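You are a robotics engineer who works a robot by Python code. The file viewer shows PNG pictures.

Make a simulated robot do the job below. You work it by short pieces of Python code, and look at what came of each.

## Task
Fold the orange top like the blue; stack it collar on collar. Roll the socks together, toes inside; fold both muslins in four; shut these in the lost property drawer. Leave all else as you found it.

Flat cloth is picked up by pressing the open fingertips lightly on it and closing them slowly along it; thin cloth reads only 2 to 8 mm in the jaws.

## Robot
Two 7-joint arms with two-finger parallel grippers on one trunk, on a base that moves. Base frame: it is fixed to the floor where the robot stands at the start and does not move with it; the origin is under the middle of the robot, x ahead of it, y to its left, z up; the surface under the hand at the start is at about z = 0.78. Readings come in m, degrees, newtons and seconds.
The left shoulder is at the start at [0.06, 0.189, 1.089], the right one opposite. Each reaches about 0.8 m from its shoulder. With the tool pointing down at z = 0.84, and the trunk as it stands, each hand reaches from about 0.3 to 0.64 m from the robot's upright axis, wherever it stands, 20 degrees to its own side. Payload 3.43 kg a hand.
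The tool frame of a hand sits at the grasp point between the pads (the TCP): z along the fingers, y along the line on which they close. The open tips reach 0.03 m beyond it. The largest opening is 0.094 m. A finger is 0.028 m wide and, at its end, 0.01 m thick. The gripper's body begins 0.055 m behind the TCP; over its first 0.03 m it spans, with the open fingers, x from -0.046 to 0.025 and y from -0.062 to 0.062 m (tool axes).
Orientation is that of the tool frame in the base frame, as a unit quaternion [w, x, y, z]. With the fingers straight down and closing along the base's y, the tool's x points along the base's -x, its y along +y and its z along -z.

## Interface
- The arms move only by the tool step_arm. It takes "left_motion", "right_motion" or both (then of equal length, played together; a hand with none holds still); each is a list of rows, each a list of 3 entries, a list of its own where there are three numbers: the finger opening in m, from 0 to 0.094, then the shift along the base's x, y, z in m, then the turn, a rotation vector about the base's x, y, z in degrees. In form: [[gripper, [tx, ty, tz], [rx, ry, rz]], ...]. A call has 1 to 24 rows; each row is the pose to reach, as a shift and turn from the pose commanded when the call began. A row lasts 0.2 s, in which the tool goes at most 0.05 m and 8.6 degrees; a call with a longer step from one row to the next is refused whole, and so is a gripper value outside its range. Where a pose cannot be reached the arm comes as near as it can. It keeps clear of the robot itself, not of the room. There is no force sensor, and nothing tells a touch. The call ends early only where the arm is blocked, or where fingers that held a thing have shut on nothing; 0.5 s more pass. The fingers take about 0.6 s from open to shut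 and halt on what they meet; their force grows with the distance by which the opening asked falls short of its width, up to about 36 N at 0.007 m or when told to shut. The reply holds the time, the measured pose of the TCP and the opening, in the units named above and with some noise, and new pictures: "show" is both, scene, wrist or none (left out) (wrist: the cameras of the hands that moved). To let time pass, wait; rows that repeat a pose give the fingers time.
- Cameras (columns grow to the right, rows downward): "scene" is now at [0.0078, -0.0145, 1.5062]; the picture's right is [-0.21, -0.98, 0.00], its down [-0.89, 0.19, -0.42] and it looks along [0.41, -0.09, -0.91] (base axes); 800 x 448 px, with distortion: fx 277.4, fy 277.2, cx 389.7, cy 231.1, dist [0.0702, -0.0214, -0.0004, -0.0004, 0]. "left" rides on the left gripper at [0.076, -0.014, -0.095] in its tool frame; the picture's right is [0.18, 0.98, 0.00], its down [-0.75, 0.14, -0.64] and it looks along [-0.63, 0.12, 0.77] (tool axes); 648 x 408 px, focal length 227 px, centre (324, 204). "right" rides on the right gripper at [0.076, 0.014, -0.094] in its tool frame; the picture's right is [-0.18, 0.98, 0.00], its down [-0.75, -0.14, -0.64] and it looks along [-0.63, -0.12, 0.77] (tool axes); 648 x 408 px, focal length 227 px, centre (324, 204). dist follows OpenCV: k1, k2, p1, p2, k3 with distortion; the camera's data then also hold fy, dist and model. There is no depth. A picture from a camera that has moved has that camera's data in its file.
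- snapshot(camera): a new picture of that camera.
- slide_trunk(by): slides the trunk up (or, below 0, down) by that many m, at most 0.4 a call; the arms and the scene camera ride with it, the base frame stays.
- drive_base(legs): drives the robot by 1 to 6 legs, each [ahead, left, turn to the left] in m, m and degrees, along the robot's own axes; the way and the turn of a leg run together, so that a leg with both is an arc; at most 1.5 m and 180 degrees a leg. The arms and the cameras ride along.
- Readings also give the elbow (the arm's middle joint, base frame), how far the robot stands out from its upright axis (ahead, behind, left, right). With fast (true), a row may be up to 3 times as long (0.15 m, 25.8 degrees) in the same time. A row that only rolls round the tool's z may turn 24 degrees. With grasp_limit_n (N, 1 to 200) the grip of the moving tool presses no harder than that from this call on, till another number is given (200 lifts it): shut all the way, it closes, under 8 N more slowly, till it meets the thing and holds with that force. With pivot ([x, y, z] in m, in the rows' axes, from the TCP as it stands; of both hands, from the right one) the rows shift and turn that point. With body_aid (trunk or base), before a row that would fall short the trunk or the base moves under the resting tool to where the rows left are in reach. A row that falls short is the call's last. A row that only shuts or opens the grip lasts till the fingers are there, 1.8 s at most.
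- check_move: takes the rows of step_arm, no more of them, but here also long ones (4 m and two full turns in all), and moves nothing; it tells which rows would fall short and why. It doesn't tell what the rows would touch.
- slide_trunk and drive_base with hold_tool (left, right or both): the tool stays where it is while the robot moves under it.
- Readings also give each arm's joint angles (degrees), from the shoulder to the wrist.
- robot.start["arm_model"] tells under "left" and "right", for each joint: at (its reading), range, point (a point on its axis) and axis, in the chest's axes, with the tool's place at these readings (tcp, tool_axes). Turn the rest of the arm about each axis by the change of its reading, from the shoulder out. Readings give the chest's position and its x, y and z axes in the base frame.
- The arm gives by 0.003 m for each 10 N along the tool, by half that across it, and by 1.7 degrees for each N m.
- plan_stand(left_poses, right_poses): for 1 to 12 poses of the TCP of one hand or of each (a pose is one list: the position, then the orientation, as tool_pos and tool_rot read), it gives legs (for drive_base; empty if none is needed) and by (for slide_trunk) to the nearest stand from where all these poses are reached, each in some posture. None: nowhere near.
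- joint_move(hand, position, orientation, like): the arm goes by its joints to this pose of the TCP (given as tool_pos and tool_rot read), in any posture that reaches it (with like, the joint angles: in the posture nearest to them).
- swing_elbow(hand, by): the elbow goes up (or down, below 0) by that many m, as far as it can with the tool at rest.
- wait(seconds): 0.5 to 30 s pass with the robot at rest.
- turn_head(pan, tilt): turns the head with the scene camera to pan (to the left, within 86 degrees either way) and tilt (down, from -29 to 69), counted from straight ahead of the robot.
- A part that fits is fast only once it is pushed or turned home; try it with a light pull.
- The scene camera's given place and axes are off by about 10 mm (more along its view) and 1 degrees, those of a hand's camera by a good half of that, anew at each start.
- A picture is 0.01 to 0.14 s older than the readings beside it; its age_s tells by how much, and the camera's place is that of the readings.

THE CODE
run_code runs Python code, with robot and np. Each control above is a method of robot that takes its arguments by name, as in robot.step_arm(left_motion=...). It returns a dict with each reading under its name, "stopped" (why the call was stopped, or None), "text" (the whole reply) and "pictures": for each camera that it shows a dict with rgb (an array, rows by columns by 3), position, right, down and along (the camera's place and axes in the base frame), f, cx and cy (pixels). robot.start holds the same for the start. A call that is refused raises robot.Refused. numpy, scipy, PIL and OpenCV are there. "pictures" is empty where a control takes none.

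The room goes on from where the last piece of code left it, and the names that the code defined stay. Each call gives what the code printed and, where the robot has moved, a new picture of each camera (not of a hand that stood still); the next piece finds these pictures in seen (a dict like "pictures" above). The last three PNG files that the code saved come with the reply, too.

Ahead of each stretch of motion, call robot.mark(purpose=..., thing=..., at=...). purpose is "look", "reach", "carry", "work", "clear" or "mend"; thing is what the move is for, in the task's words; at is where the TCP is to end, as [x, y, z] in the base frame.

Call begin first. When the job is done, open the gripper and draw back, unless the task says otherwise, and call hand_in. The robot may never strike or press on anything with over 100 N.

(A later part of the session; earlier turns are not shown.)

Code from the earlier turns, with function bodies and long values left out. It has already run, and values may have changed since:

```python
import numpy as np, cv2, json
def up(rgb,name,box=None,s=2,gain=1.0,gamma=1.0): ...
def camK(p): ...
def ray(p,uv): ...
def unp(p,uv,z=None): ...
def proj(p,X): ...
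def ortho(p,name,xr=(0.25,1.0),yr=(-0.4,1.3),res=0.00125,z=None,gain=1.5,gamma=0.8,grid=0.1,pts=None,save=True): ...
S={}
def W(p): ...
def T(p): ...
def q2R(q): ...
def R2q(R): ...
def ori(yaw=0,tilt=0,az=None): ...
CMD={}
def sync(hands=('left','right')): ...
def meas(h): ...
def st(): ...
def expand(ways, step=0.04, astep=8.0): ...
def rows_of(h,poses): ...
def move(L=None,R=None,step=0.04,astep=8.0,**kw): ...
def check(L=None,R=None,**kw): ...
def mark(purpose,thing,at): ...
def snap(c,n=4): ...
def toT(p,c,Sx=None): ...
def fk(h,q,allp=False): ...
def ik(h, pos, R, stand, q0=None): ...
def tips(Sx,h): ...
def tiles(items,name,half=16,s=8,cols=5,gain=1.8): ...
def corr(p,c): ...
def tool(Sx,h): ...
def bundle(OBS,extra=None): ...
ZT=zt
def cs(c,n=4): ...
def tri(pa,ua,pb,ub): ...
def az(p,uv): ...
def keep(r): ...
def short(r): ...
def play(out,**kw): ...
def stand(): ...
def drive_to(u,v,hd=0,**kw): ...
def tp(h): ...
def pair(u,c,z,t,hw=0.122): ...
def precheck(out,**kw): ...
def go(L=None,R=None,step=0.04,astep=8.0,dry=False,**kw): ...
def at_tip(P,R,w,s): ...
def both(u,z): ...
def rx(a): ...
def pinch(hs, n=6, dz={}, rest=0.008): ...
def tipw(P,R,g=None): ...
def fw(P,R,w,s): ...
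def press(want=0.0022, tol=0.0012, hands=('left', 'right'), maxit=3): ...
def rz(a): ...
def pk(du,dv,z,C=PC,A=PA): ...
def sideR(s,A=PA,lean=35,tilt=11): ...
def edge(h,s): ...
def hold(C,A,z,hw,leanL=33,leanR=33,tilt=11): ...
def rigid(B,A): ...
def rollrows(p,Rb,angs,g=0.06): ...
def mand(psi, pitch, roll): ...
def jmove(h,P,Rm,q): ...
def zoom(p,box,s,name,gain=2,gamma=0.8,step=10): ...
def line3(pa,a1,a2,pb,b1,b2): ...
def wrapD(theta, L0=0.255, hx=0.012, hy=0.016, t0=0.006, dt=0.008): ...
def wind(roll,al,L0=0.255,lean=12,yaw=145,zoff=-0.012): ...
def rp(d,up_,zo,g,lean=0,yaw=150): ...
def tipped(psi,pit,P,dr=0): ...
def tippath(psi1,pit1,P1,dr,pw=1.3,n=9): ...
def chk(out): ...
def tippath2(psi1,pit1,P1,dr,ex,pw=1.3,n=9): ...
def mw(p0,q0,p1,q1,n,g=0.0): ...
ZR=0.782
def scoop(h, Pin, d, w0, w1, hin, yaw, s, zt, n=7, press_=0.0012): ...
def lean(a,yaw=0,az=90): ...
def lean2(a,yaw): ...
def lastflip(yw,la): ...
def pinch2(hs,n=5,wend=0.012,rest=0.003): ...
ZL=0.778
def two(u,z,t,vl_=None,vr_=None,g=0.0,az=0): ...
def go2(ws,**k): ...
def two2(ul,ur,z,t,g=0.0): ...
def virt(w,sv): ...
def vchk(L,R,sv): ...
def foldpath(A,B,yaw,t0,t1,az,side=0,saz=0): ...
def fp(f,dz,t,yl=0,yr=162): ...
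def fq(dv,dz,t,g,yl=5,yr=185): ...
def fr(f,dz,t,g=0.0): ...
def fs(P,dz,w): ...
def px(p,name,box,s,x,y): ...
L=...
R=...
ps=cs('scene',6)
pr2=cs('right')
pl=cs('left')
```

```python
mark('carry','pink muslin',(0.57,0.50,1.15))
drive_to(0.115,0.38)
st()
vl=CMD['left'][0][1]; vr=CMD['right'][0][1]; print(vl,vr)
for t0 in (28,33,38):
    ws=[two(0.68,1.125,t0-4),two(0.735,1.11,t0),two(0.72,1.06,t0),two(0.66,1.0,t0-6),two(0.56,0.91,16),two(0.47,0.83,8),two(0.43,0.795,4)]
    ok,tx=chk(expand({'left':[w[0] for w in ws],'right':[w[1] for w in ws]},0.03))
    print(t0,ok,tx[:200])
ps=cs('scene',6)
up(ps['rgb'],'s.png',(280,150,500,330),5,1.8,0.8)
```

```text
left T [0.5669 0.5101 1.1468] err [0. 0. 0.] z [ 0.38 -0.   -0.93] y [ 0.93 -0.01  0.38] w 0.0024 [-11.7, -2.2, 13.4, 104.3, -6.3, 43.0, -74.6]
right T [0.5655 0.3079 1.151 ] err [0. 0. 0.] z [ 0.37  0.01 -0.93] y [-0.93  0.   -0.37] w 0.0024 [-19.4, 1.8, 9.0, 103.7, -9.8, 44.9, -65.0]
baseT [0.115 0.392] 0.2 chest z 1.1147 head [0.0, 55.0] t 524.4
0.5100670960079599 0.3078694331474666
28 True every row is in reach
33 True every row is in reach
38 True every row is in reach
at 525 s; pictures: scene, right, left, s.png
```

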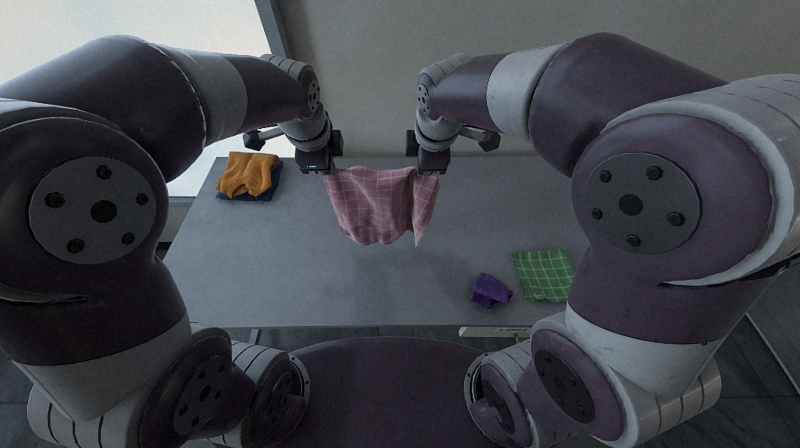

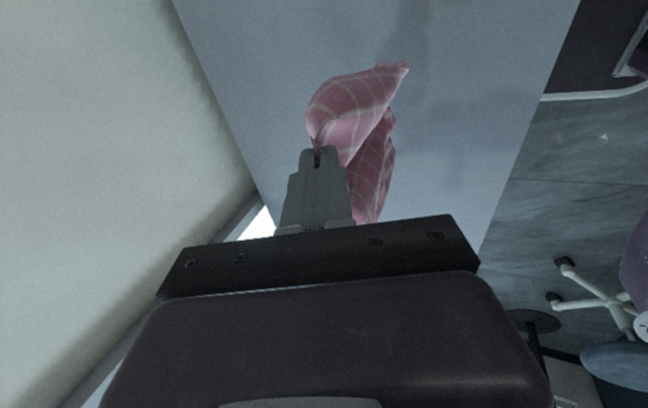

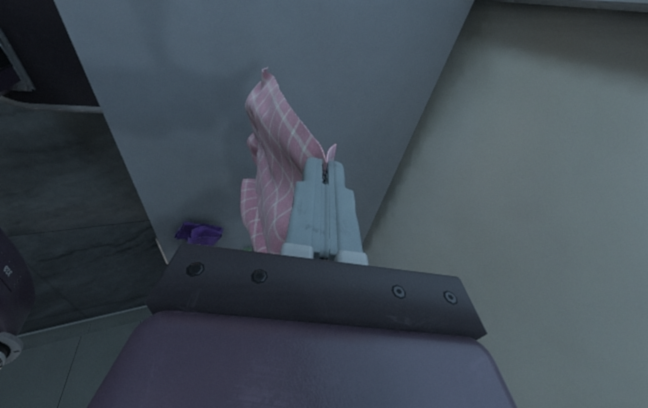

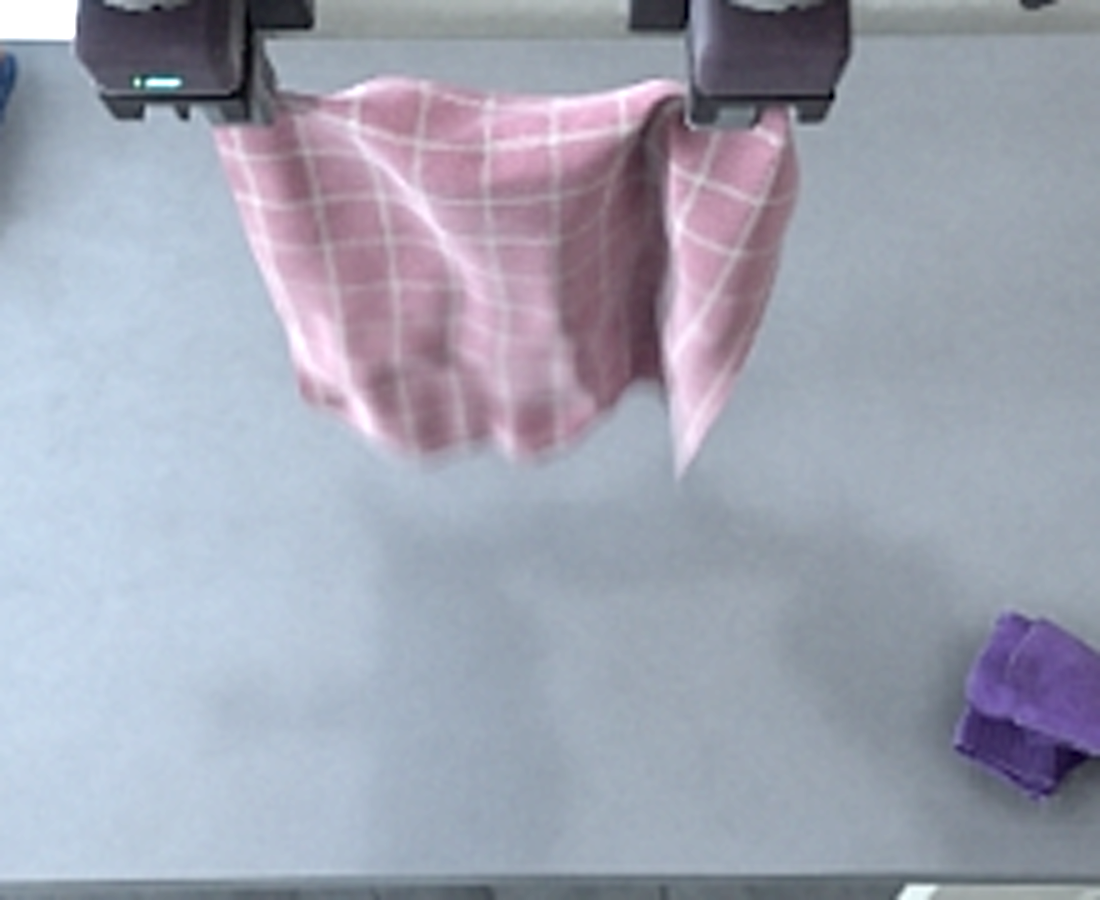

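```python
mark('work','pink muslin',(0.43,0.51,0.825))
vl=0.512; vr=0.305
ws=[two(0.68,1.125,25),two(0.735,1.115,29),two(0.725,1.075,28),two(0.675,1.015,23),two(0.575,0.92,15),two(0.485,0.835,7),two(0.44,0.793,2)]
go2(ws,step=[0.035,0.025,0.02,0.025,0.03,0.03,0.025])
st()
ps=cs('scene',6); pr2=cs('right')
ortho(ps,'so.png',xr=(0.34,0.84),yr=(0.12,0.64),res=0.0006,z=ZT+0.002,grid=0.05,gain=1.7)
up(pr2['rgb'],'r.png',(24,0,524,290),2,1.6,0.8)
```

```text
left T [0.4379 0.5136 0.8235] err [-1.1  1.6  0.5] z [ 0.04  0.   -1.  ] y [1.   0.   0.04] w 0.0024 [-14.2, 17.2, 50.0, 108.8, -19.2, 2.2, -56.3]
right T [0.4385 0.306  0.8276] err [-0.4  1.   0.6] z [ 0.04 -0.   -1.  ] y [-1.    0.   -0.04] w 0.0024 [-23.1, 21.7, 42.8, 110.5, -19.9, 3.2, -46.9]
baseT [0.115 0.392] 0.2 chest z 1.1146 head [0.0, 55.0] t 531.7
at 532 s; pictures: scene, right, left, so.png, r.png
```

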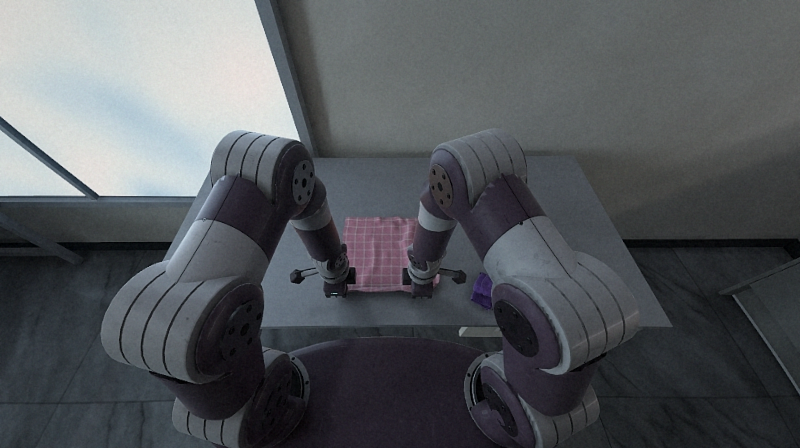

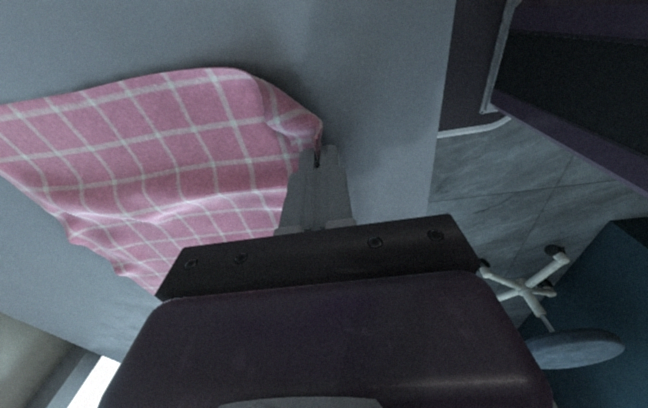

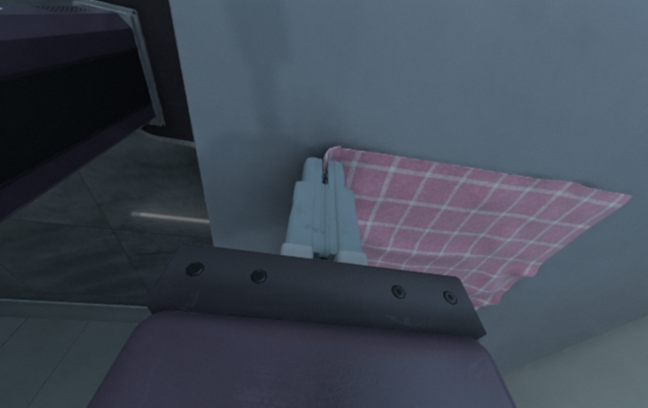

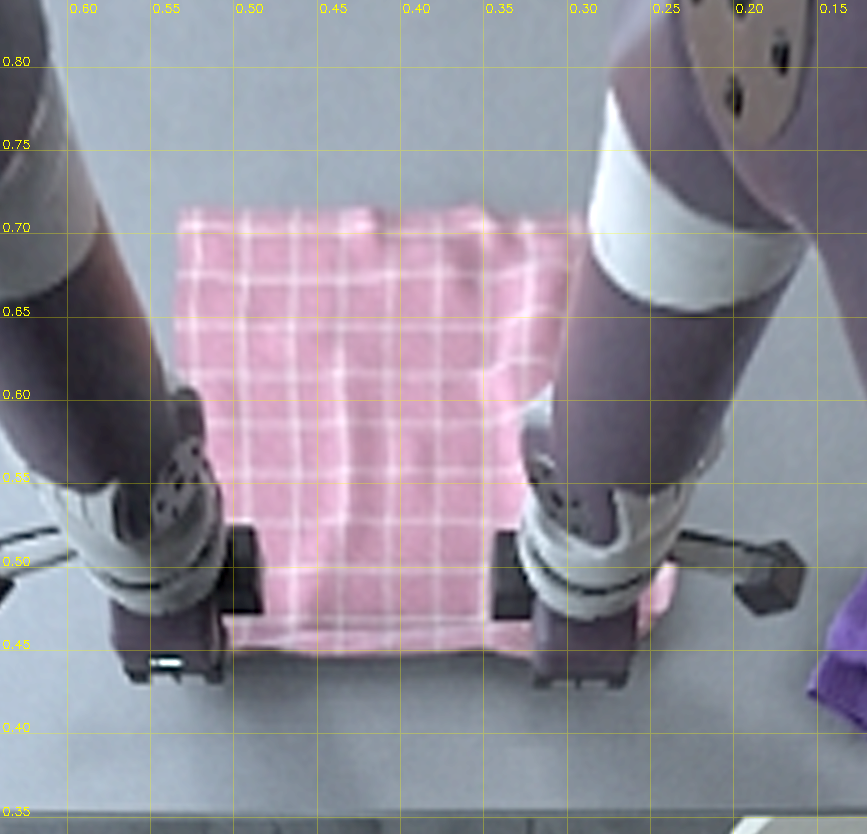

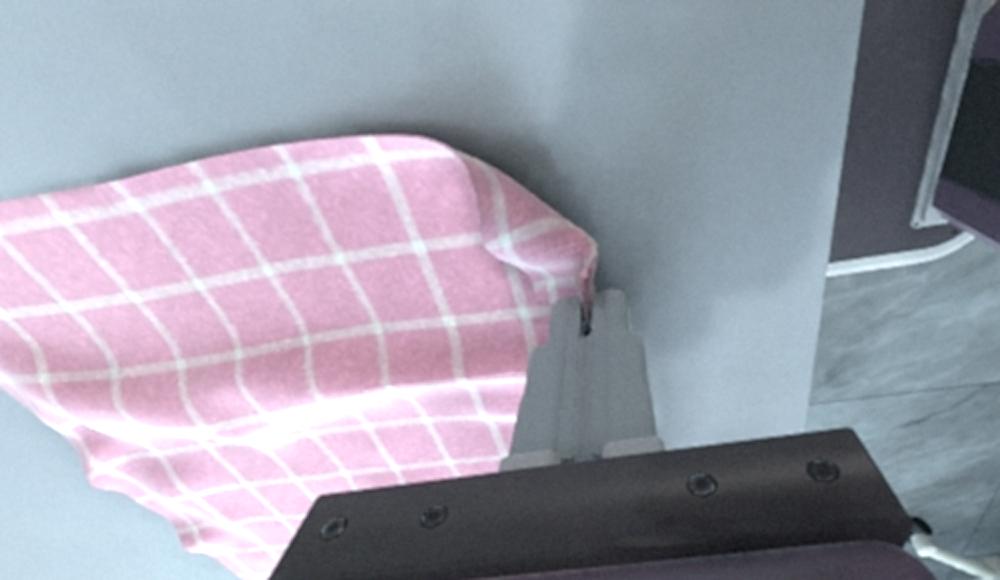

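```python
mark('reach','pink muslin',(0.44,0.285,0.86))
go(R=[tipw((0.434,0.305,0.797),ori(90,1,0),0.024),tipw((0.428,0.305,0.815),ori(90,0,0),0.03),tipw((0.44,0.30,0.84),ori(90,0,0),0.03)],step=0.02)
st()
pr2=cs('right')
up(pr2['rgb'],'r.png',(124,0,474,250),3,1.3,0.9)
ortho(pr2,'ro.png',xr=(0.38,0.74),yr=(0.18,0.42),res=0.0004,z=ZR+0.002,grid=0.02,gain=1.3)
```

```text
left T [0.4379 0.5136 0.8237] err [-1.1  1.6  0.7] z [ 0.04  0.   -1.  ] y [1.   0.   0.04] w 0.0024 [-14.1, 17.3, 49.7, 109.0, -19.1, 2.1, -56.4]
right T [0.4395 0.3006 0.8711] err [-0.5  0.6  1.1] z [ 0. -0. -1.] y [-1.  0. -0.] w 0.0302 [-21.4, 28.1, 17.9, 126.8, -1.7, 7.3, -66.8]
baseT [0.115 0.392] 0.2 chest z 1.115 head [0.0, 55.0] t 533.2
at 533 s; pictures: scene, right, r.png, ro.png
```

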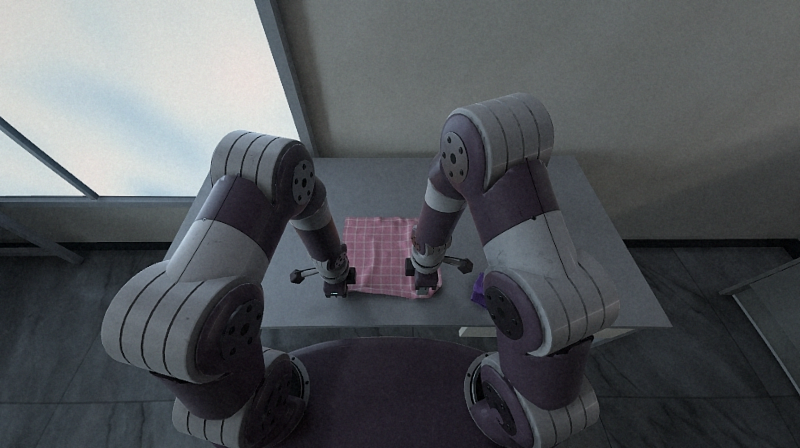

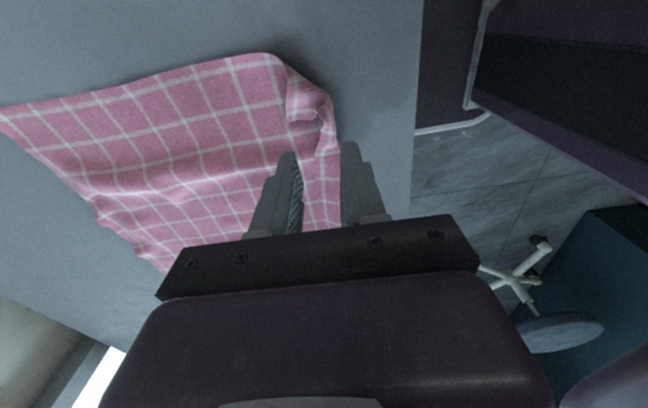

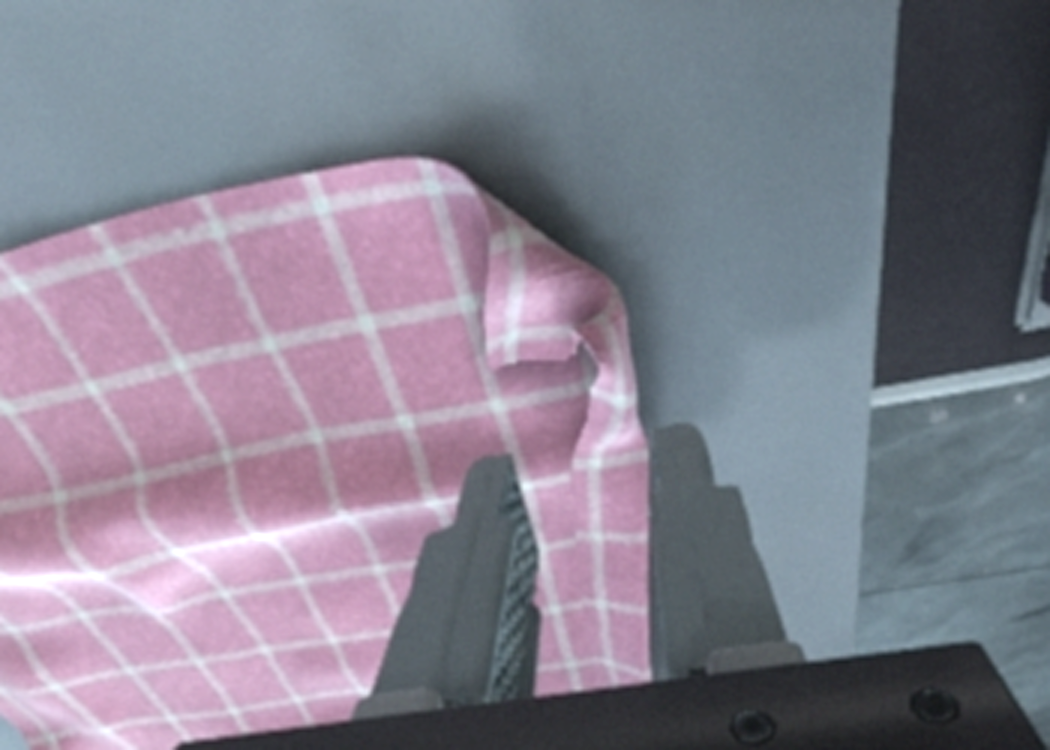

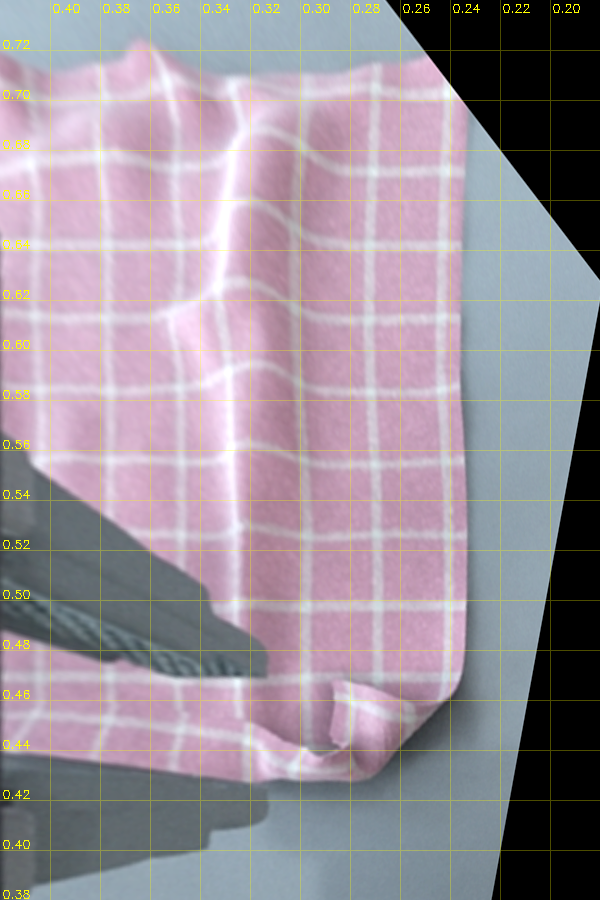

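```python
mark('work','pink muslin',(0.40,0.238,0.816))
Rb=ori(122,0)
go(R=[tipw((0.485,0.299,ZR+0.025),Rb,0.014),tipw((0.485,0.299,ZR+0.004),Rb,0.014),tipw((0.445,0.270,ZR+0.0035),Rb,0.014),tipw((0.408,0.245,ZR+0.003),Rb,0.014),tipw((0.408,0.247,ZR+0.02),ori(110,0),0.02),tipw((0.425,0.265,ZR+0.04),ori(92,0),0.03)],step=0.018)
st()
pr2=cs('right')
up(pr2['rgb'],'r.png',(124,0,474,250),3,1.3,0.9)
ortho(pr2,'ro.png',xr=(0.36,0.6),yr=(0.18,0.42),res=0.0003,z=ZR+0.002,grid=0.02,gain=1.3)
```

```text
left T [0.4379 0.5135 0.8237] err [-1.1  1.5  0.7] z [ 0.04  0.   -1.  ] y [1.   0.   0.04] w 0.0024 [-14.1, 17.3, 49.7, 108.9, -19.1, 2.2, -56.4]
right T [0.425  0.2656 0.8534] err [-0.   0.6  1.4] z [ 0.  0. -1.] y [-1.   -0.03 -0.  ] w 0.0302 [-15.0, 25.5, 26.6, 126.6, 3.9, 1.1, -80.9]
baseT [0.115 0.392] 0.2 chest z 1.115 head [0.0, 55.0] t 537.5
at 538 s; pictures: scene, right, r.png, ro.png
```

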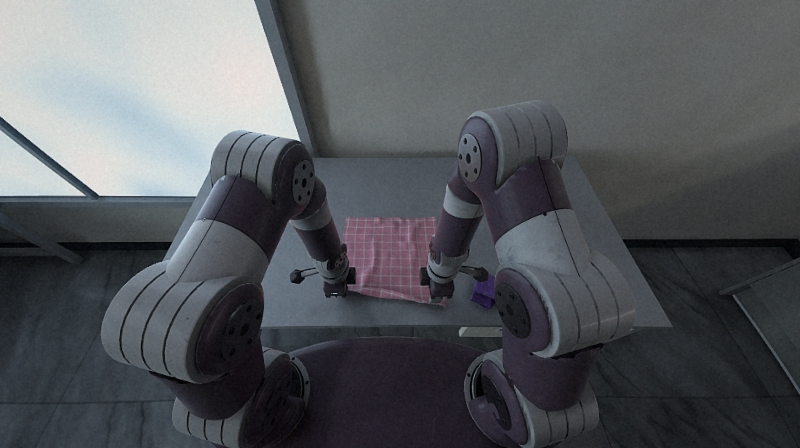

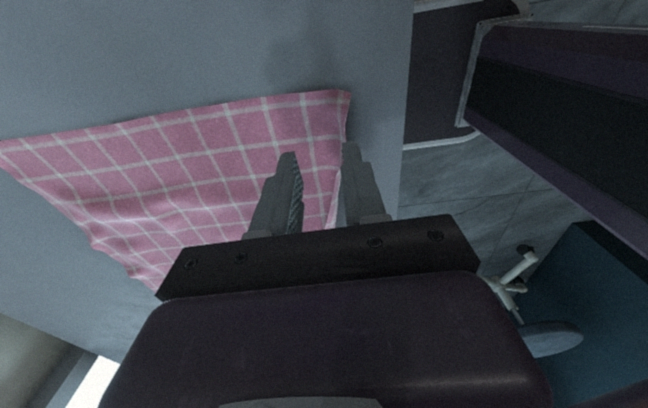

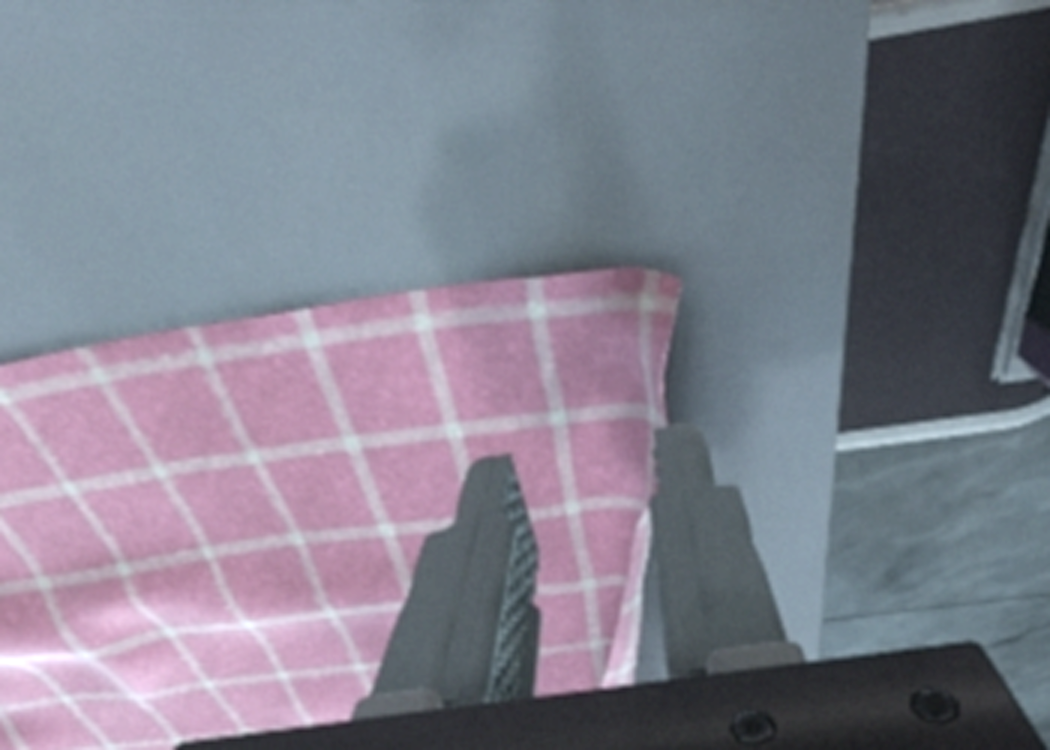

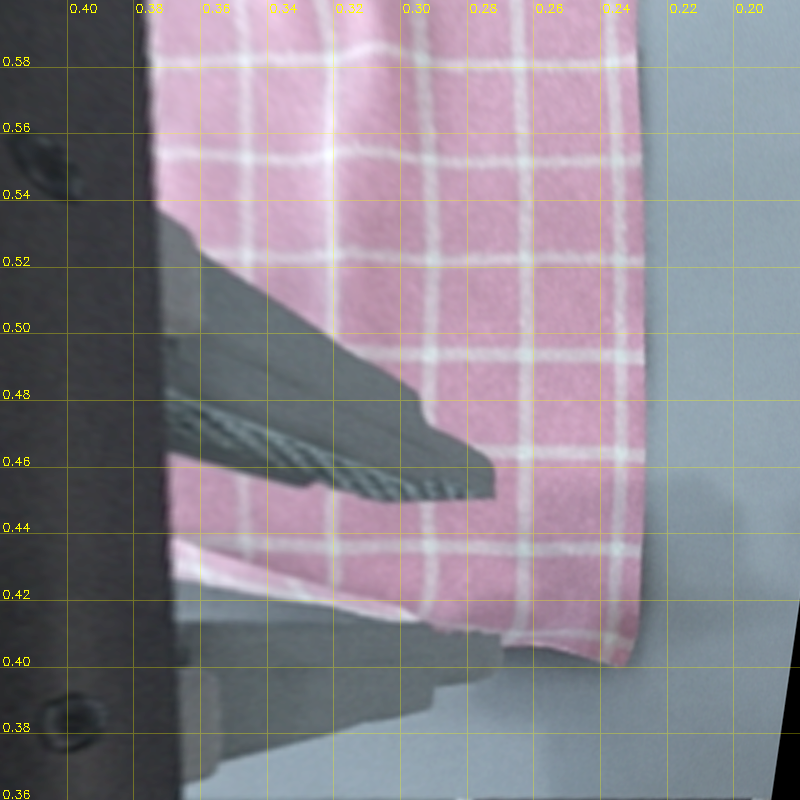

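```python
mark('reach','pink muslin',(0.412,0.246,0.812))
Rg=ori(90,1.5,0)
go(R=[tipw((0.412,0.246,ZR+0.012),Rg,0.03),tipw((0.412,0.246,ZR-0.001),Rg,0.03)],step=0.02)
press(0.0025,0.0012,hands=('right',))
pinch2({'right':-1},6)
st()
pr2=cs('right')
up(pr2['rgb'],'r.png',(224,90,424,230),5,1.3,0.9)
pl=cs('left')
ortho(pl,'lo.png',xr=(0.40,0.76),yr=(0.36,0.6),res=0.0004,z=ZL+0.001,grid=0.02,gain=1.3)
```

```text
press {'right': (np.float64(0.8127), np.float64(1.7))}
left T [0.438  0.5134 0.8237] err [-0.9  1.4  0.7] z [ 0.04  0.   -1.  ] y [1.   0.   0.04] w 0.0024 [-14.1, 17.3, 49.7, 108.9, -19.1, 2.1, -56.4]
right T [0.4256 0.247  0.8131] err [0.9 1.  1.8] z [ 0.03  0.01 -1.  ] y [-1.    0.01 -0.03] w 0.0022 [-10.8, 31.0, 32.4, 122.5, -1.4, -7.9, -77.5]
baseT [0.115 0.392] 0.2 chest z 1.115 head [0.0, 55.0] t 540.4
at 540 s; pictures: scene, right, r.png, lo.png
```

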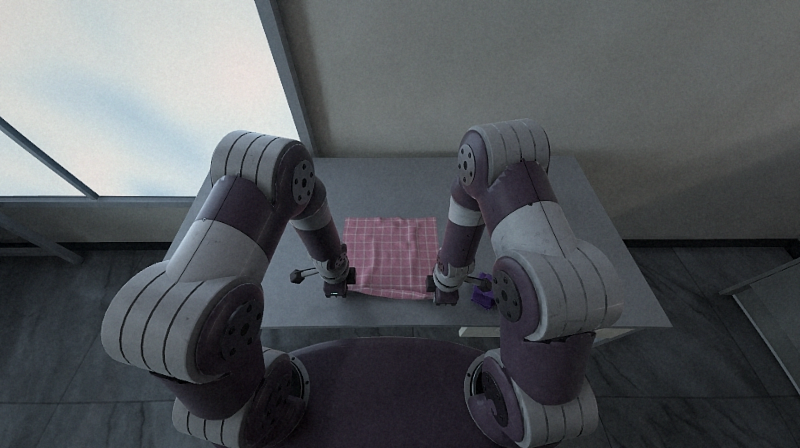

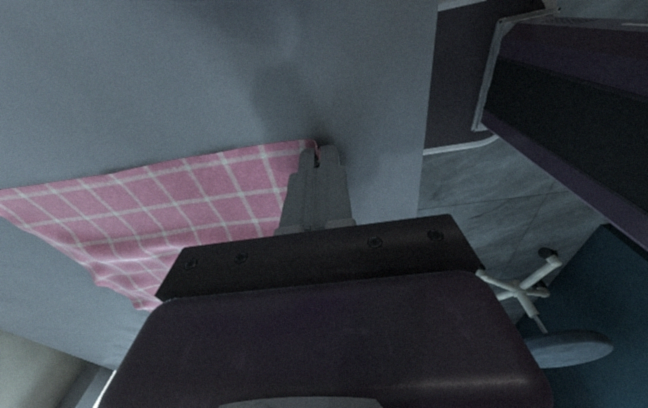

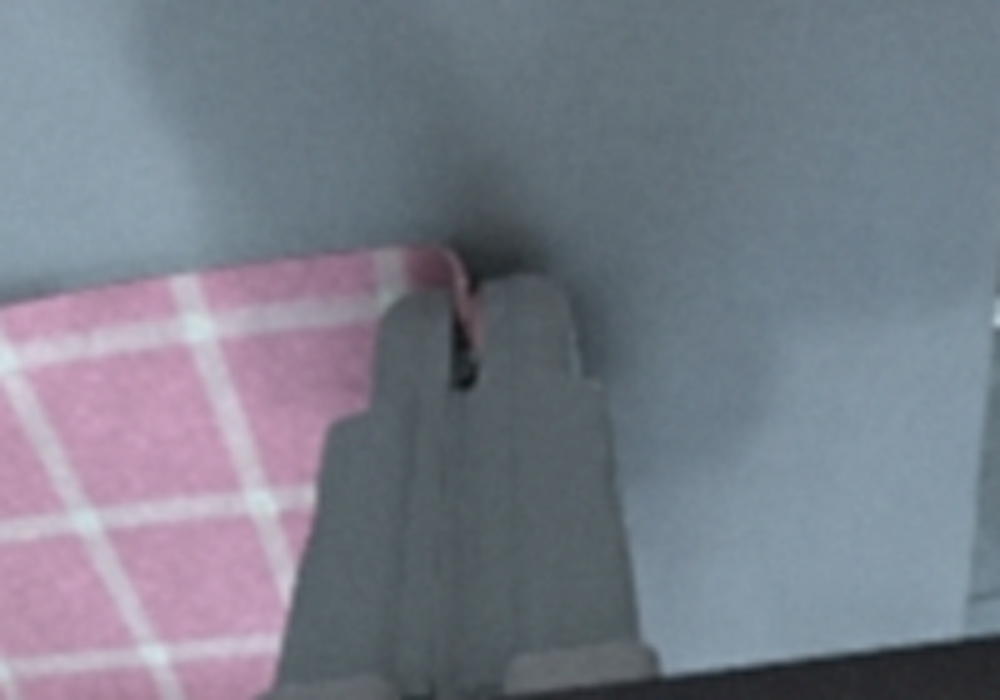

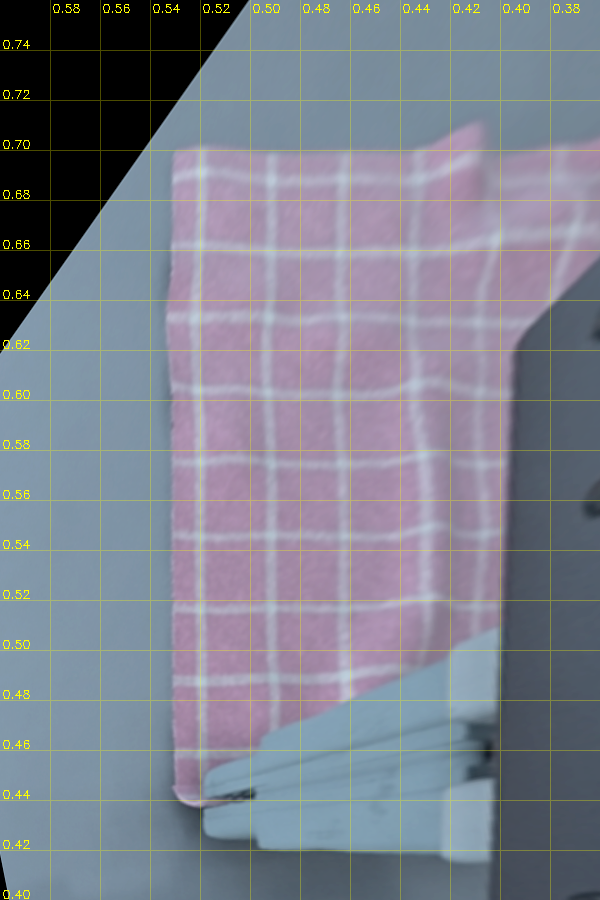

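```python
mark('work','pink muslin',(0.662,0.504,0.818))
A0=np.array([0.44,0.512]); A1=np.array([0.662,0.504]); B0=np.array([0.425,0.246]); B1=np.array([0.682,0.238])
def fp(f,dz,t,g=0.0,du=0.0):
    return tipw([*(A0+(A1-A0)*f+[du,0]),ZL+dz],ori(-90,t,0),g),tipw([*(B0+(B1-B0)*f+[du,0]),ZR+dz],ori(90,t,0),g)
ws=[fp(0.05,0.04,2),fp(0.22,0.075,1),fp(0.5,0.095,0),fp(0.78,0.068,0),fp(0.94,0.03,0),fp(1.0,0.011,0)]
ws2=[fp(1,0.008,0,0.016),fp(1,0.006,0,0.016,0.015),fp(1,0.006,2,0.016,0.032),fp(1,0.04,5,0.016,0.032)]
print(chk(expand({'left':[w[0] for w in ws+ws2],'right':[w[1] for w in ws+ws2]},0.025)))
go2(ws,step=0.025)
st()
pr2=cs('right'); pl=cs('left')
up(pr2['rgb'],'r.png',(124,40,524,260),3,1.3,0.9)
up(pl['rgb'],'l.png',(124,40,524,260),3,1.3,0.9)
ps=cs('scene',6)
ortho(ps,'so.png',xr=(0.45,0.8),yr=(0.15,0.6),res=0.0006,z=ZT+0.002,grid=0.05,gain=1.4)
```

```text
(True, 'every row is in reach')
left T [0.6608 0.5051 0.8194] err [-1.2  1.1  0.4] z [ 0. -0. -1.] y [1. 0. 0.] w 0.0024 [-8.4, 60.0, 8.3, 75.4, -0.1, 36.0, -81.2]
right T [0.6824 0.2383 0.8235] err [0.4 0.3 0.5] z [ 0.01  0.01 -1.  ] y [-1.    0.   -0.01] w 0.0022 [-4.4, 61.3, 9.3, 69.0, 0.6, 39.6, -86.0]
baseT [0.115 0.392] 0.2 chest z 1.1178 head [0.0, 55.0] t 544.4
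at 545 s; pictures: scene, right, left, r.png, l.png, so.png
```

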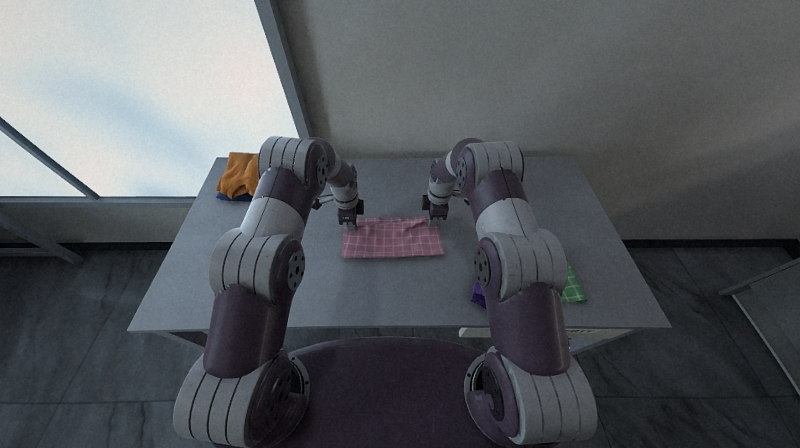

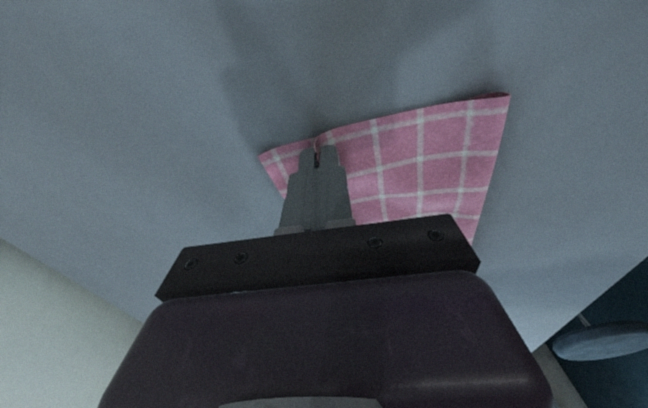

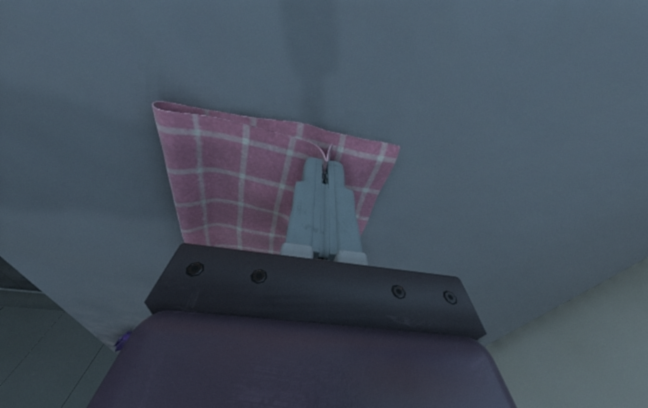

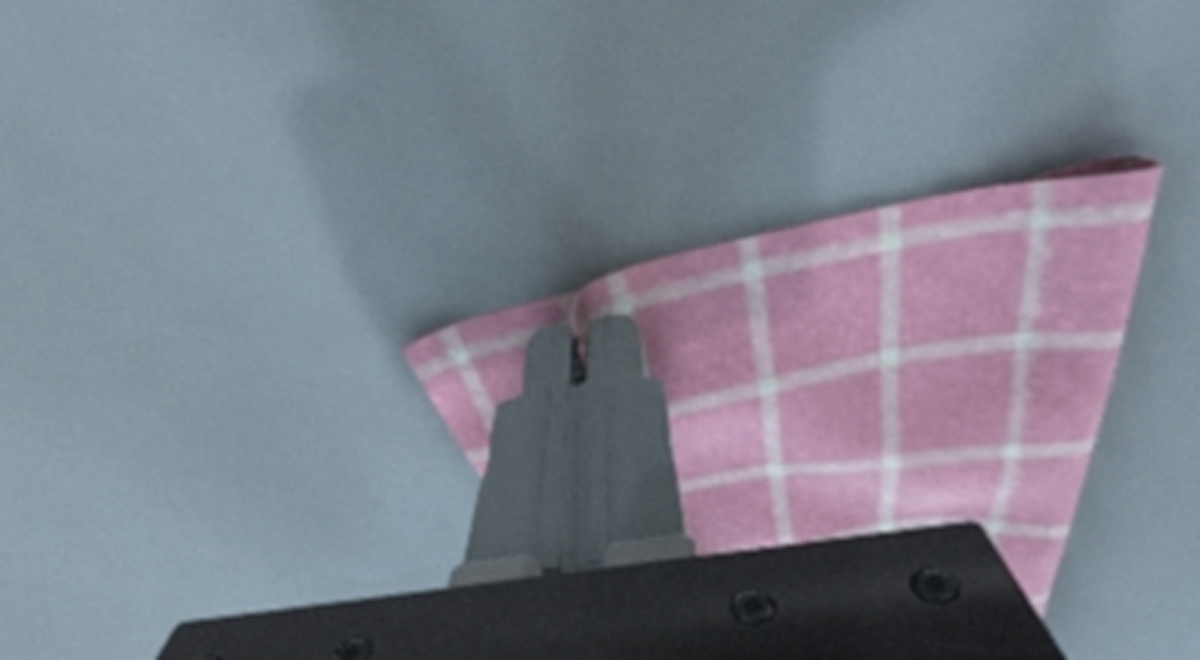

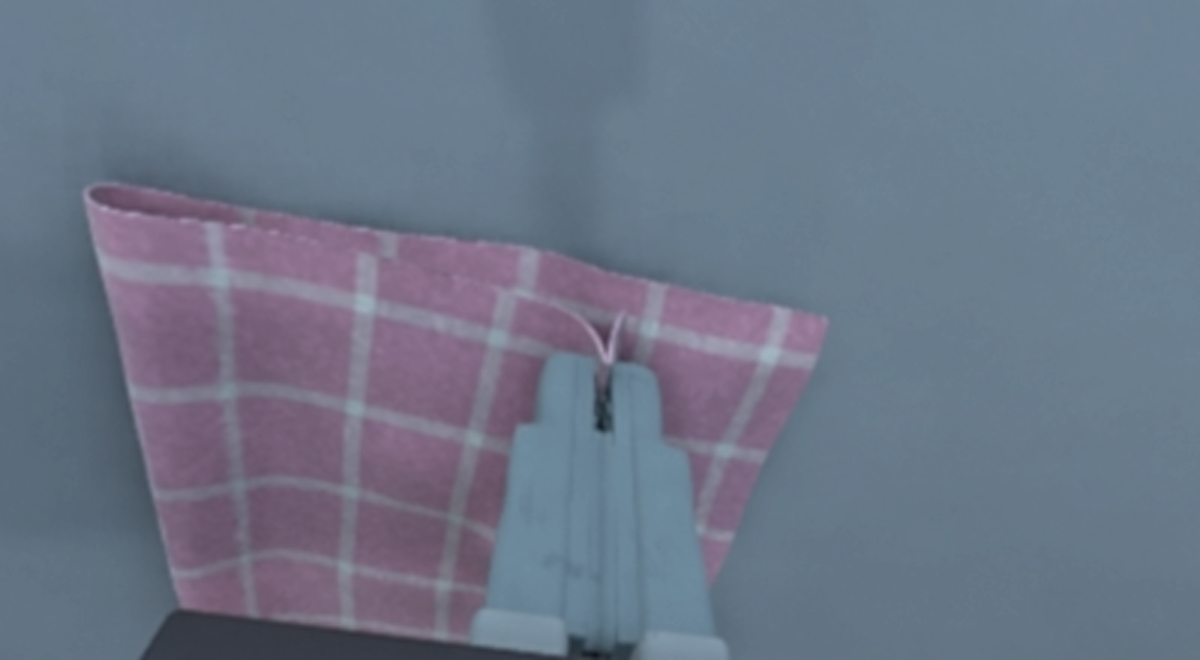

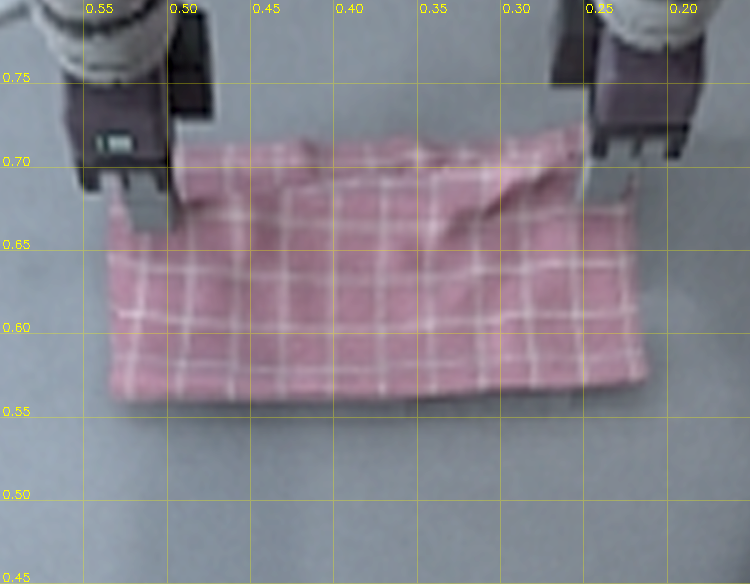

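```python
mark('clear','pink muslin',(0.69,0.504,0.86))
B1=np.array([0.687,0.238])
ws2=[fp(1,0.008,0,0.0),fp(1,0.007,0,0.016),fp(1,0.0055,0,0.016,0.015),fp(1,0.0055,2,0.016,0.034),fp(1,0.035,5,0.016,0.034),fp(1,0.075,4,0.026,0.0)]
go2(ws2,step=0.02)
st()
pr2=cs('right'); pl=cs('left')
ortho(pl,'lo.png',xr=(0.52,0.76),yr=(0.36,0.58),res=0.0003,z=ZL+0.001,grid=0.02,gain=1.4)
ortho(pr2,'ro.png',xr=(0.52,0.76),yr=(0.18,0.40),res=0.0003,z=ZR+0.001,grid=0.02,gain=1.3)
ps=cs('scene',6)
ortho(ps,'so.png',xr=(0.45,0.8),yr=(0.15,0.6),res=0.0006,z=ZT+0.002,grid=0.05,gain=1.4)
```

```text
left T [0.658  0.5053 0.8829] err [-1.9  1.3 -0. ] z [ 0.07  0.   -1.  ] y [1.   0.01 0.07] w 0.0265 [-8.7, 48.9, 9.1, 83.0, -1.1, 34.8, -80.1]
right T [0.6855 0.2377 0.8883] err [ 0.6 -0.3  1.4] z [ 0.08  0.01 -1.  ] y [-1.    0.   -0.08] w 0.0259 [-4.4, 51.1, 9.7, 75.1, 0.2, 39.2, -85.7]
baseT [0.115 0.392] 0.2 chest z 1.1178 head [0.0, 55.0] t 546.9
at 547 s; pictures: scene, right, left, lo.png, ro.png, so.png
```

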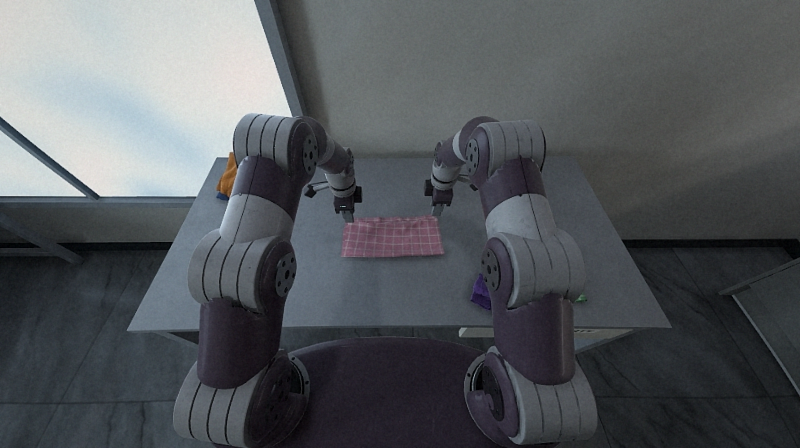

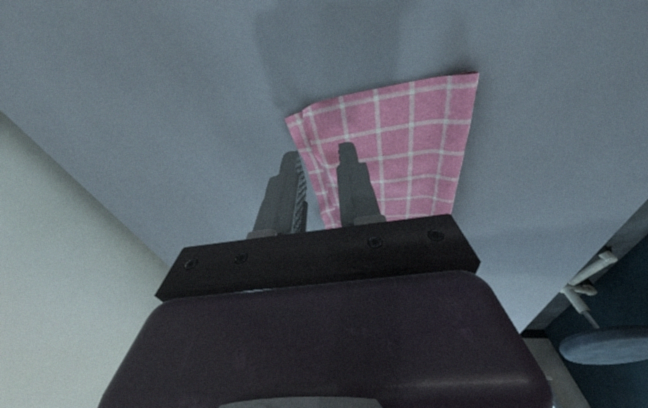

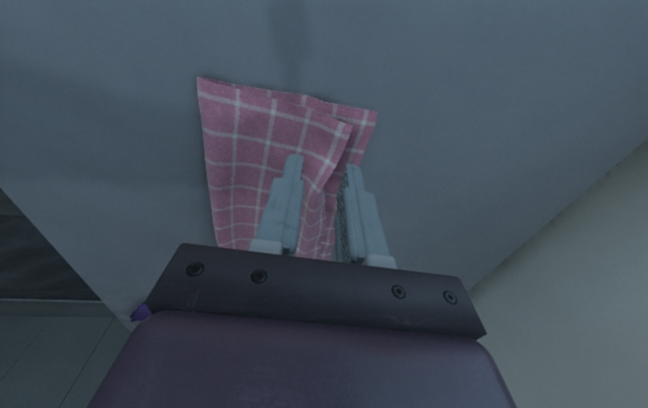

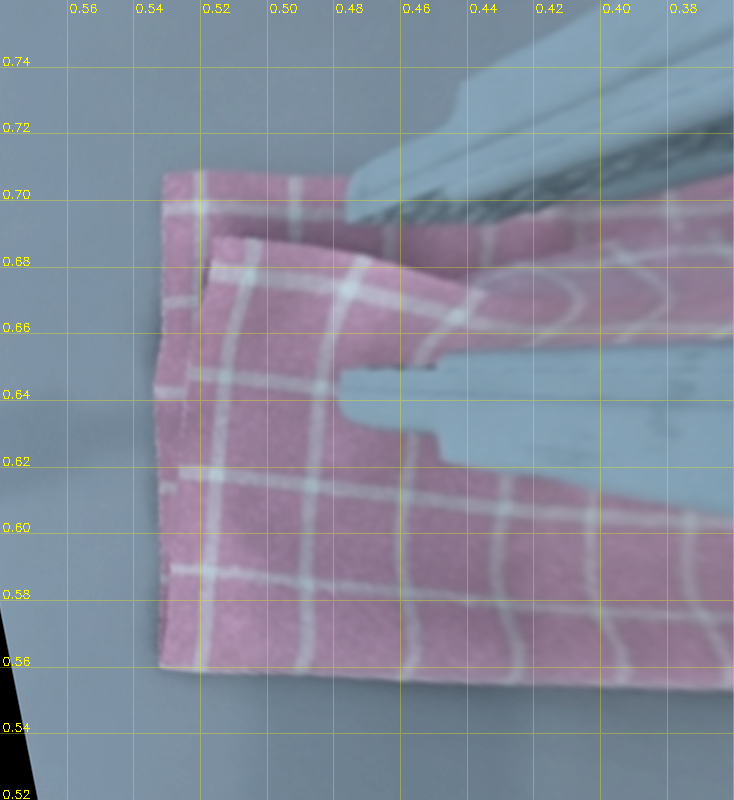

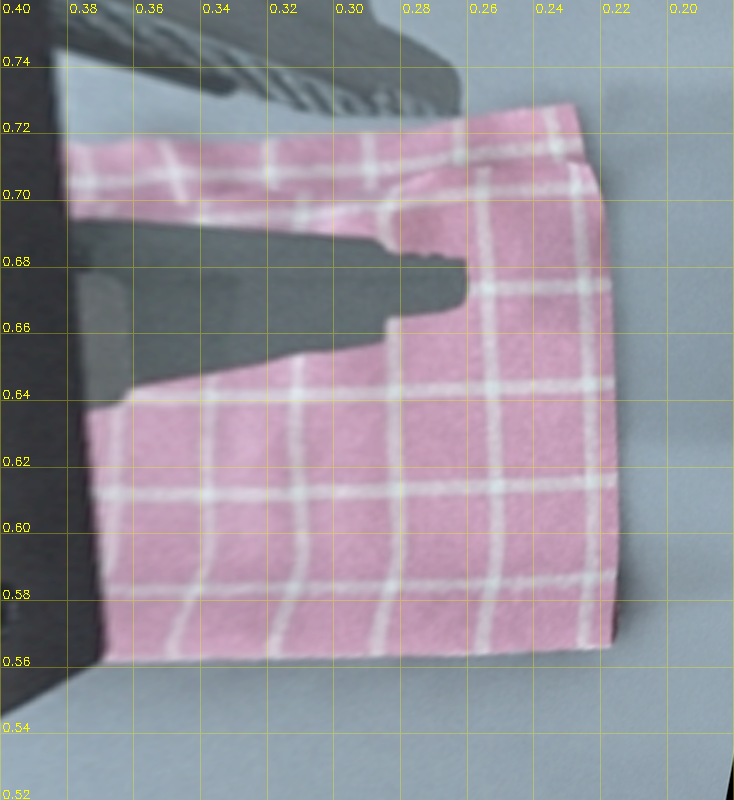

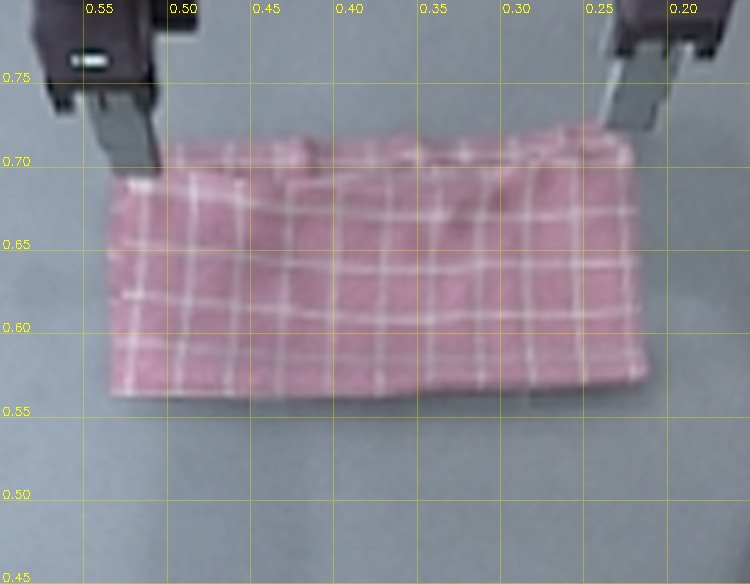

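```python
pl=cs('left',10)
up(pl['rgb'],'l.png',(280,85,400,175),10,1.7,0.9)
ps=cs('scene',12)
up(ps['rgb'],'s.png',(335,205,405,245),16,1.6,0.9)
```

```text
at 547 s; pictures: l.png, s.png
```

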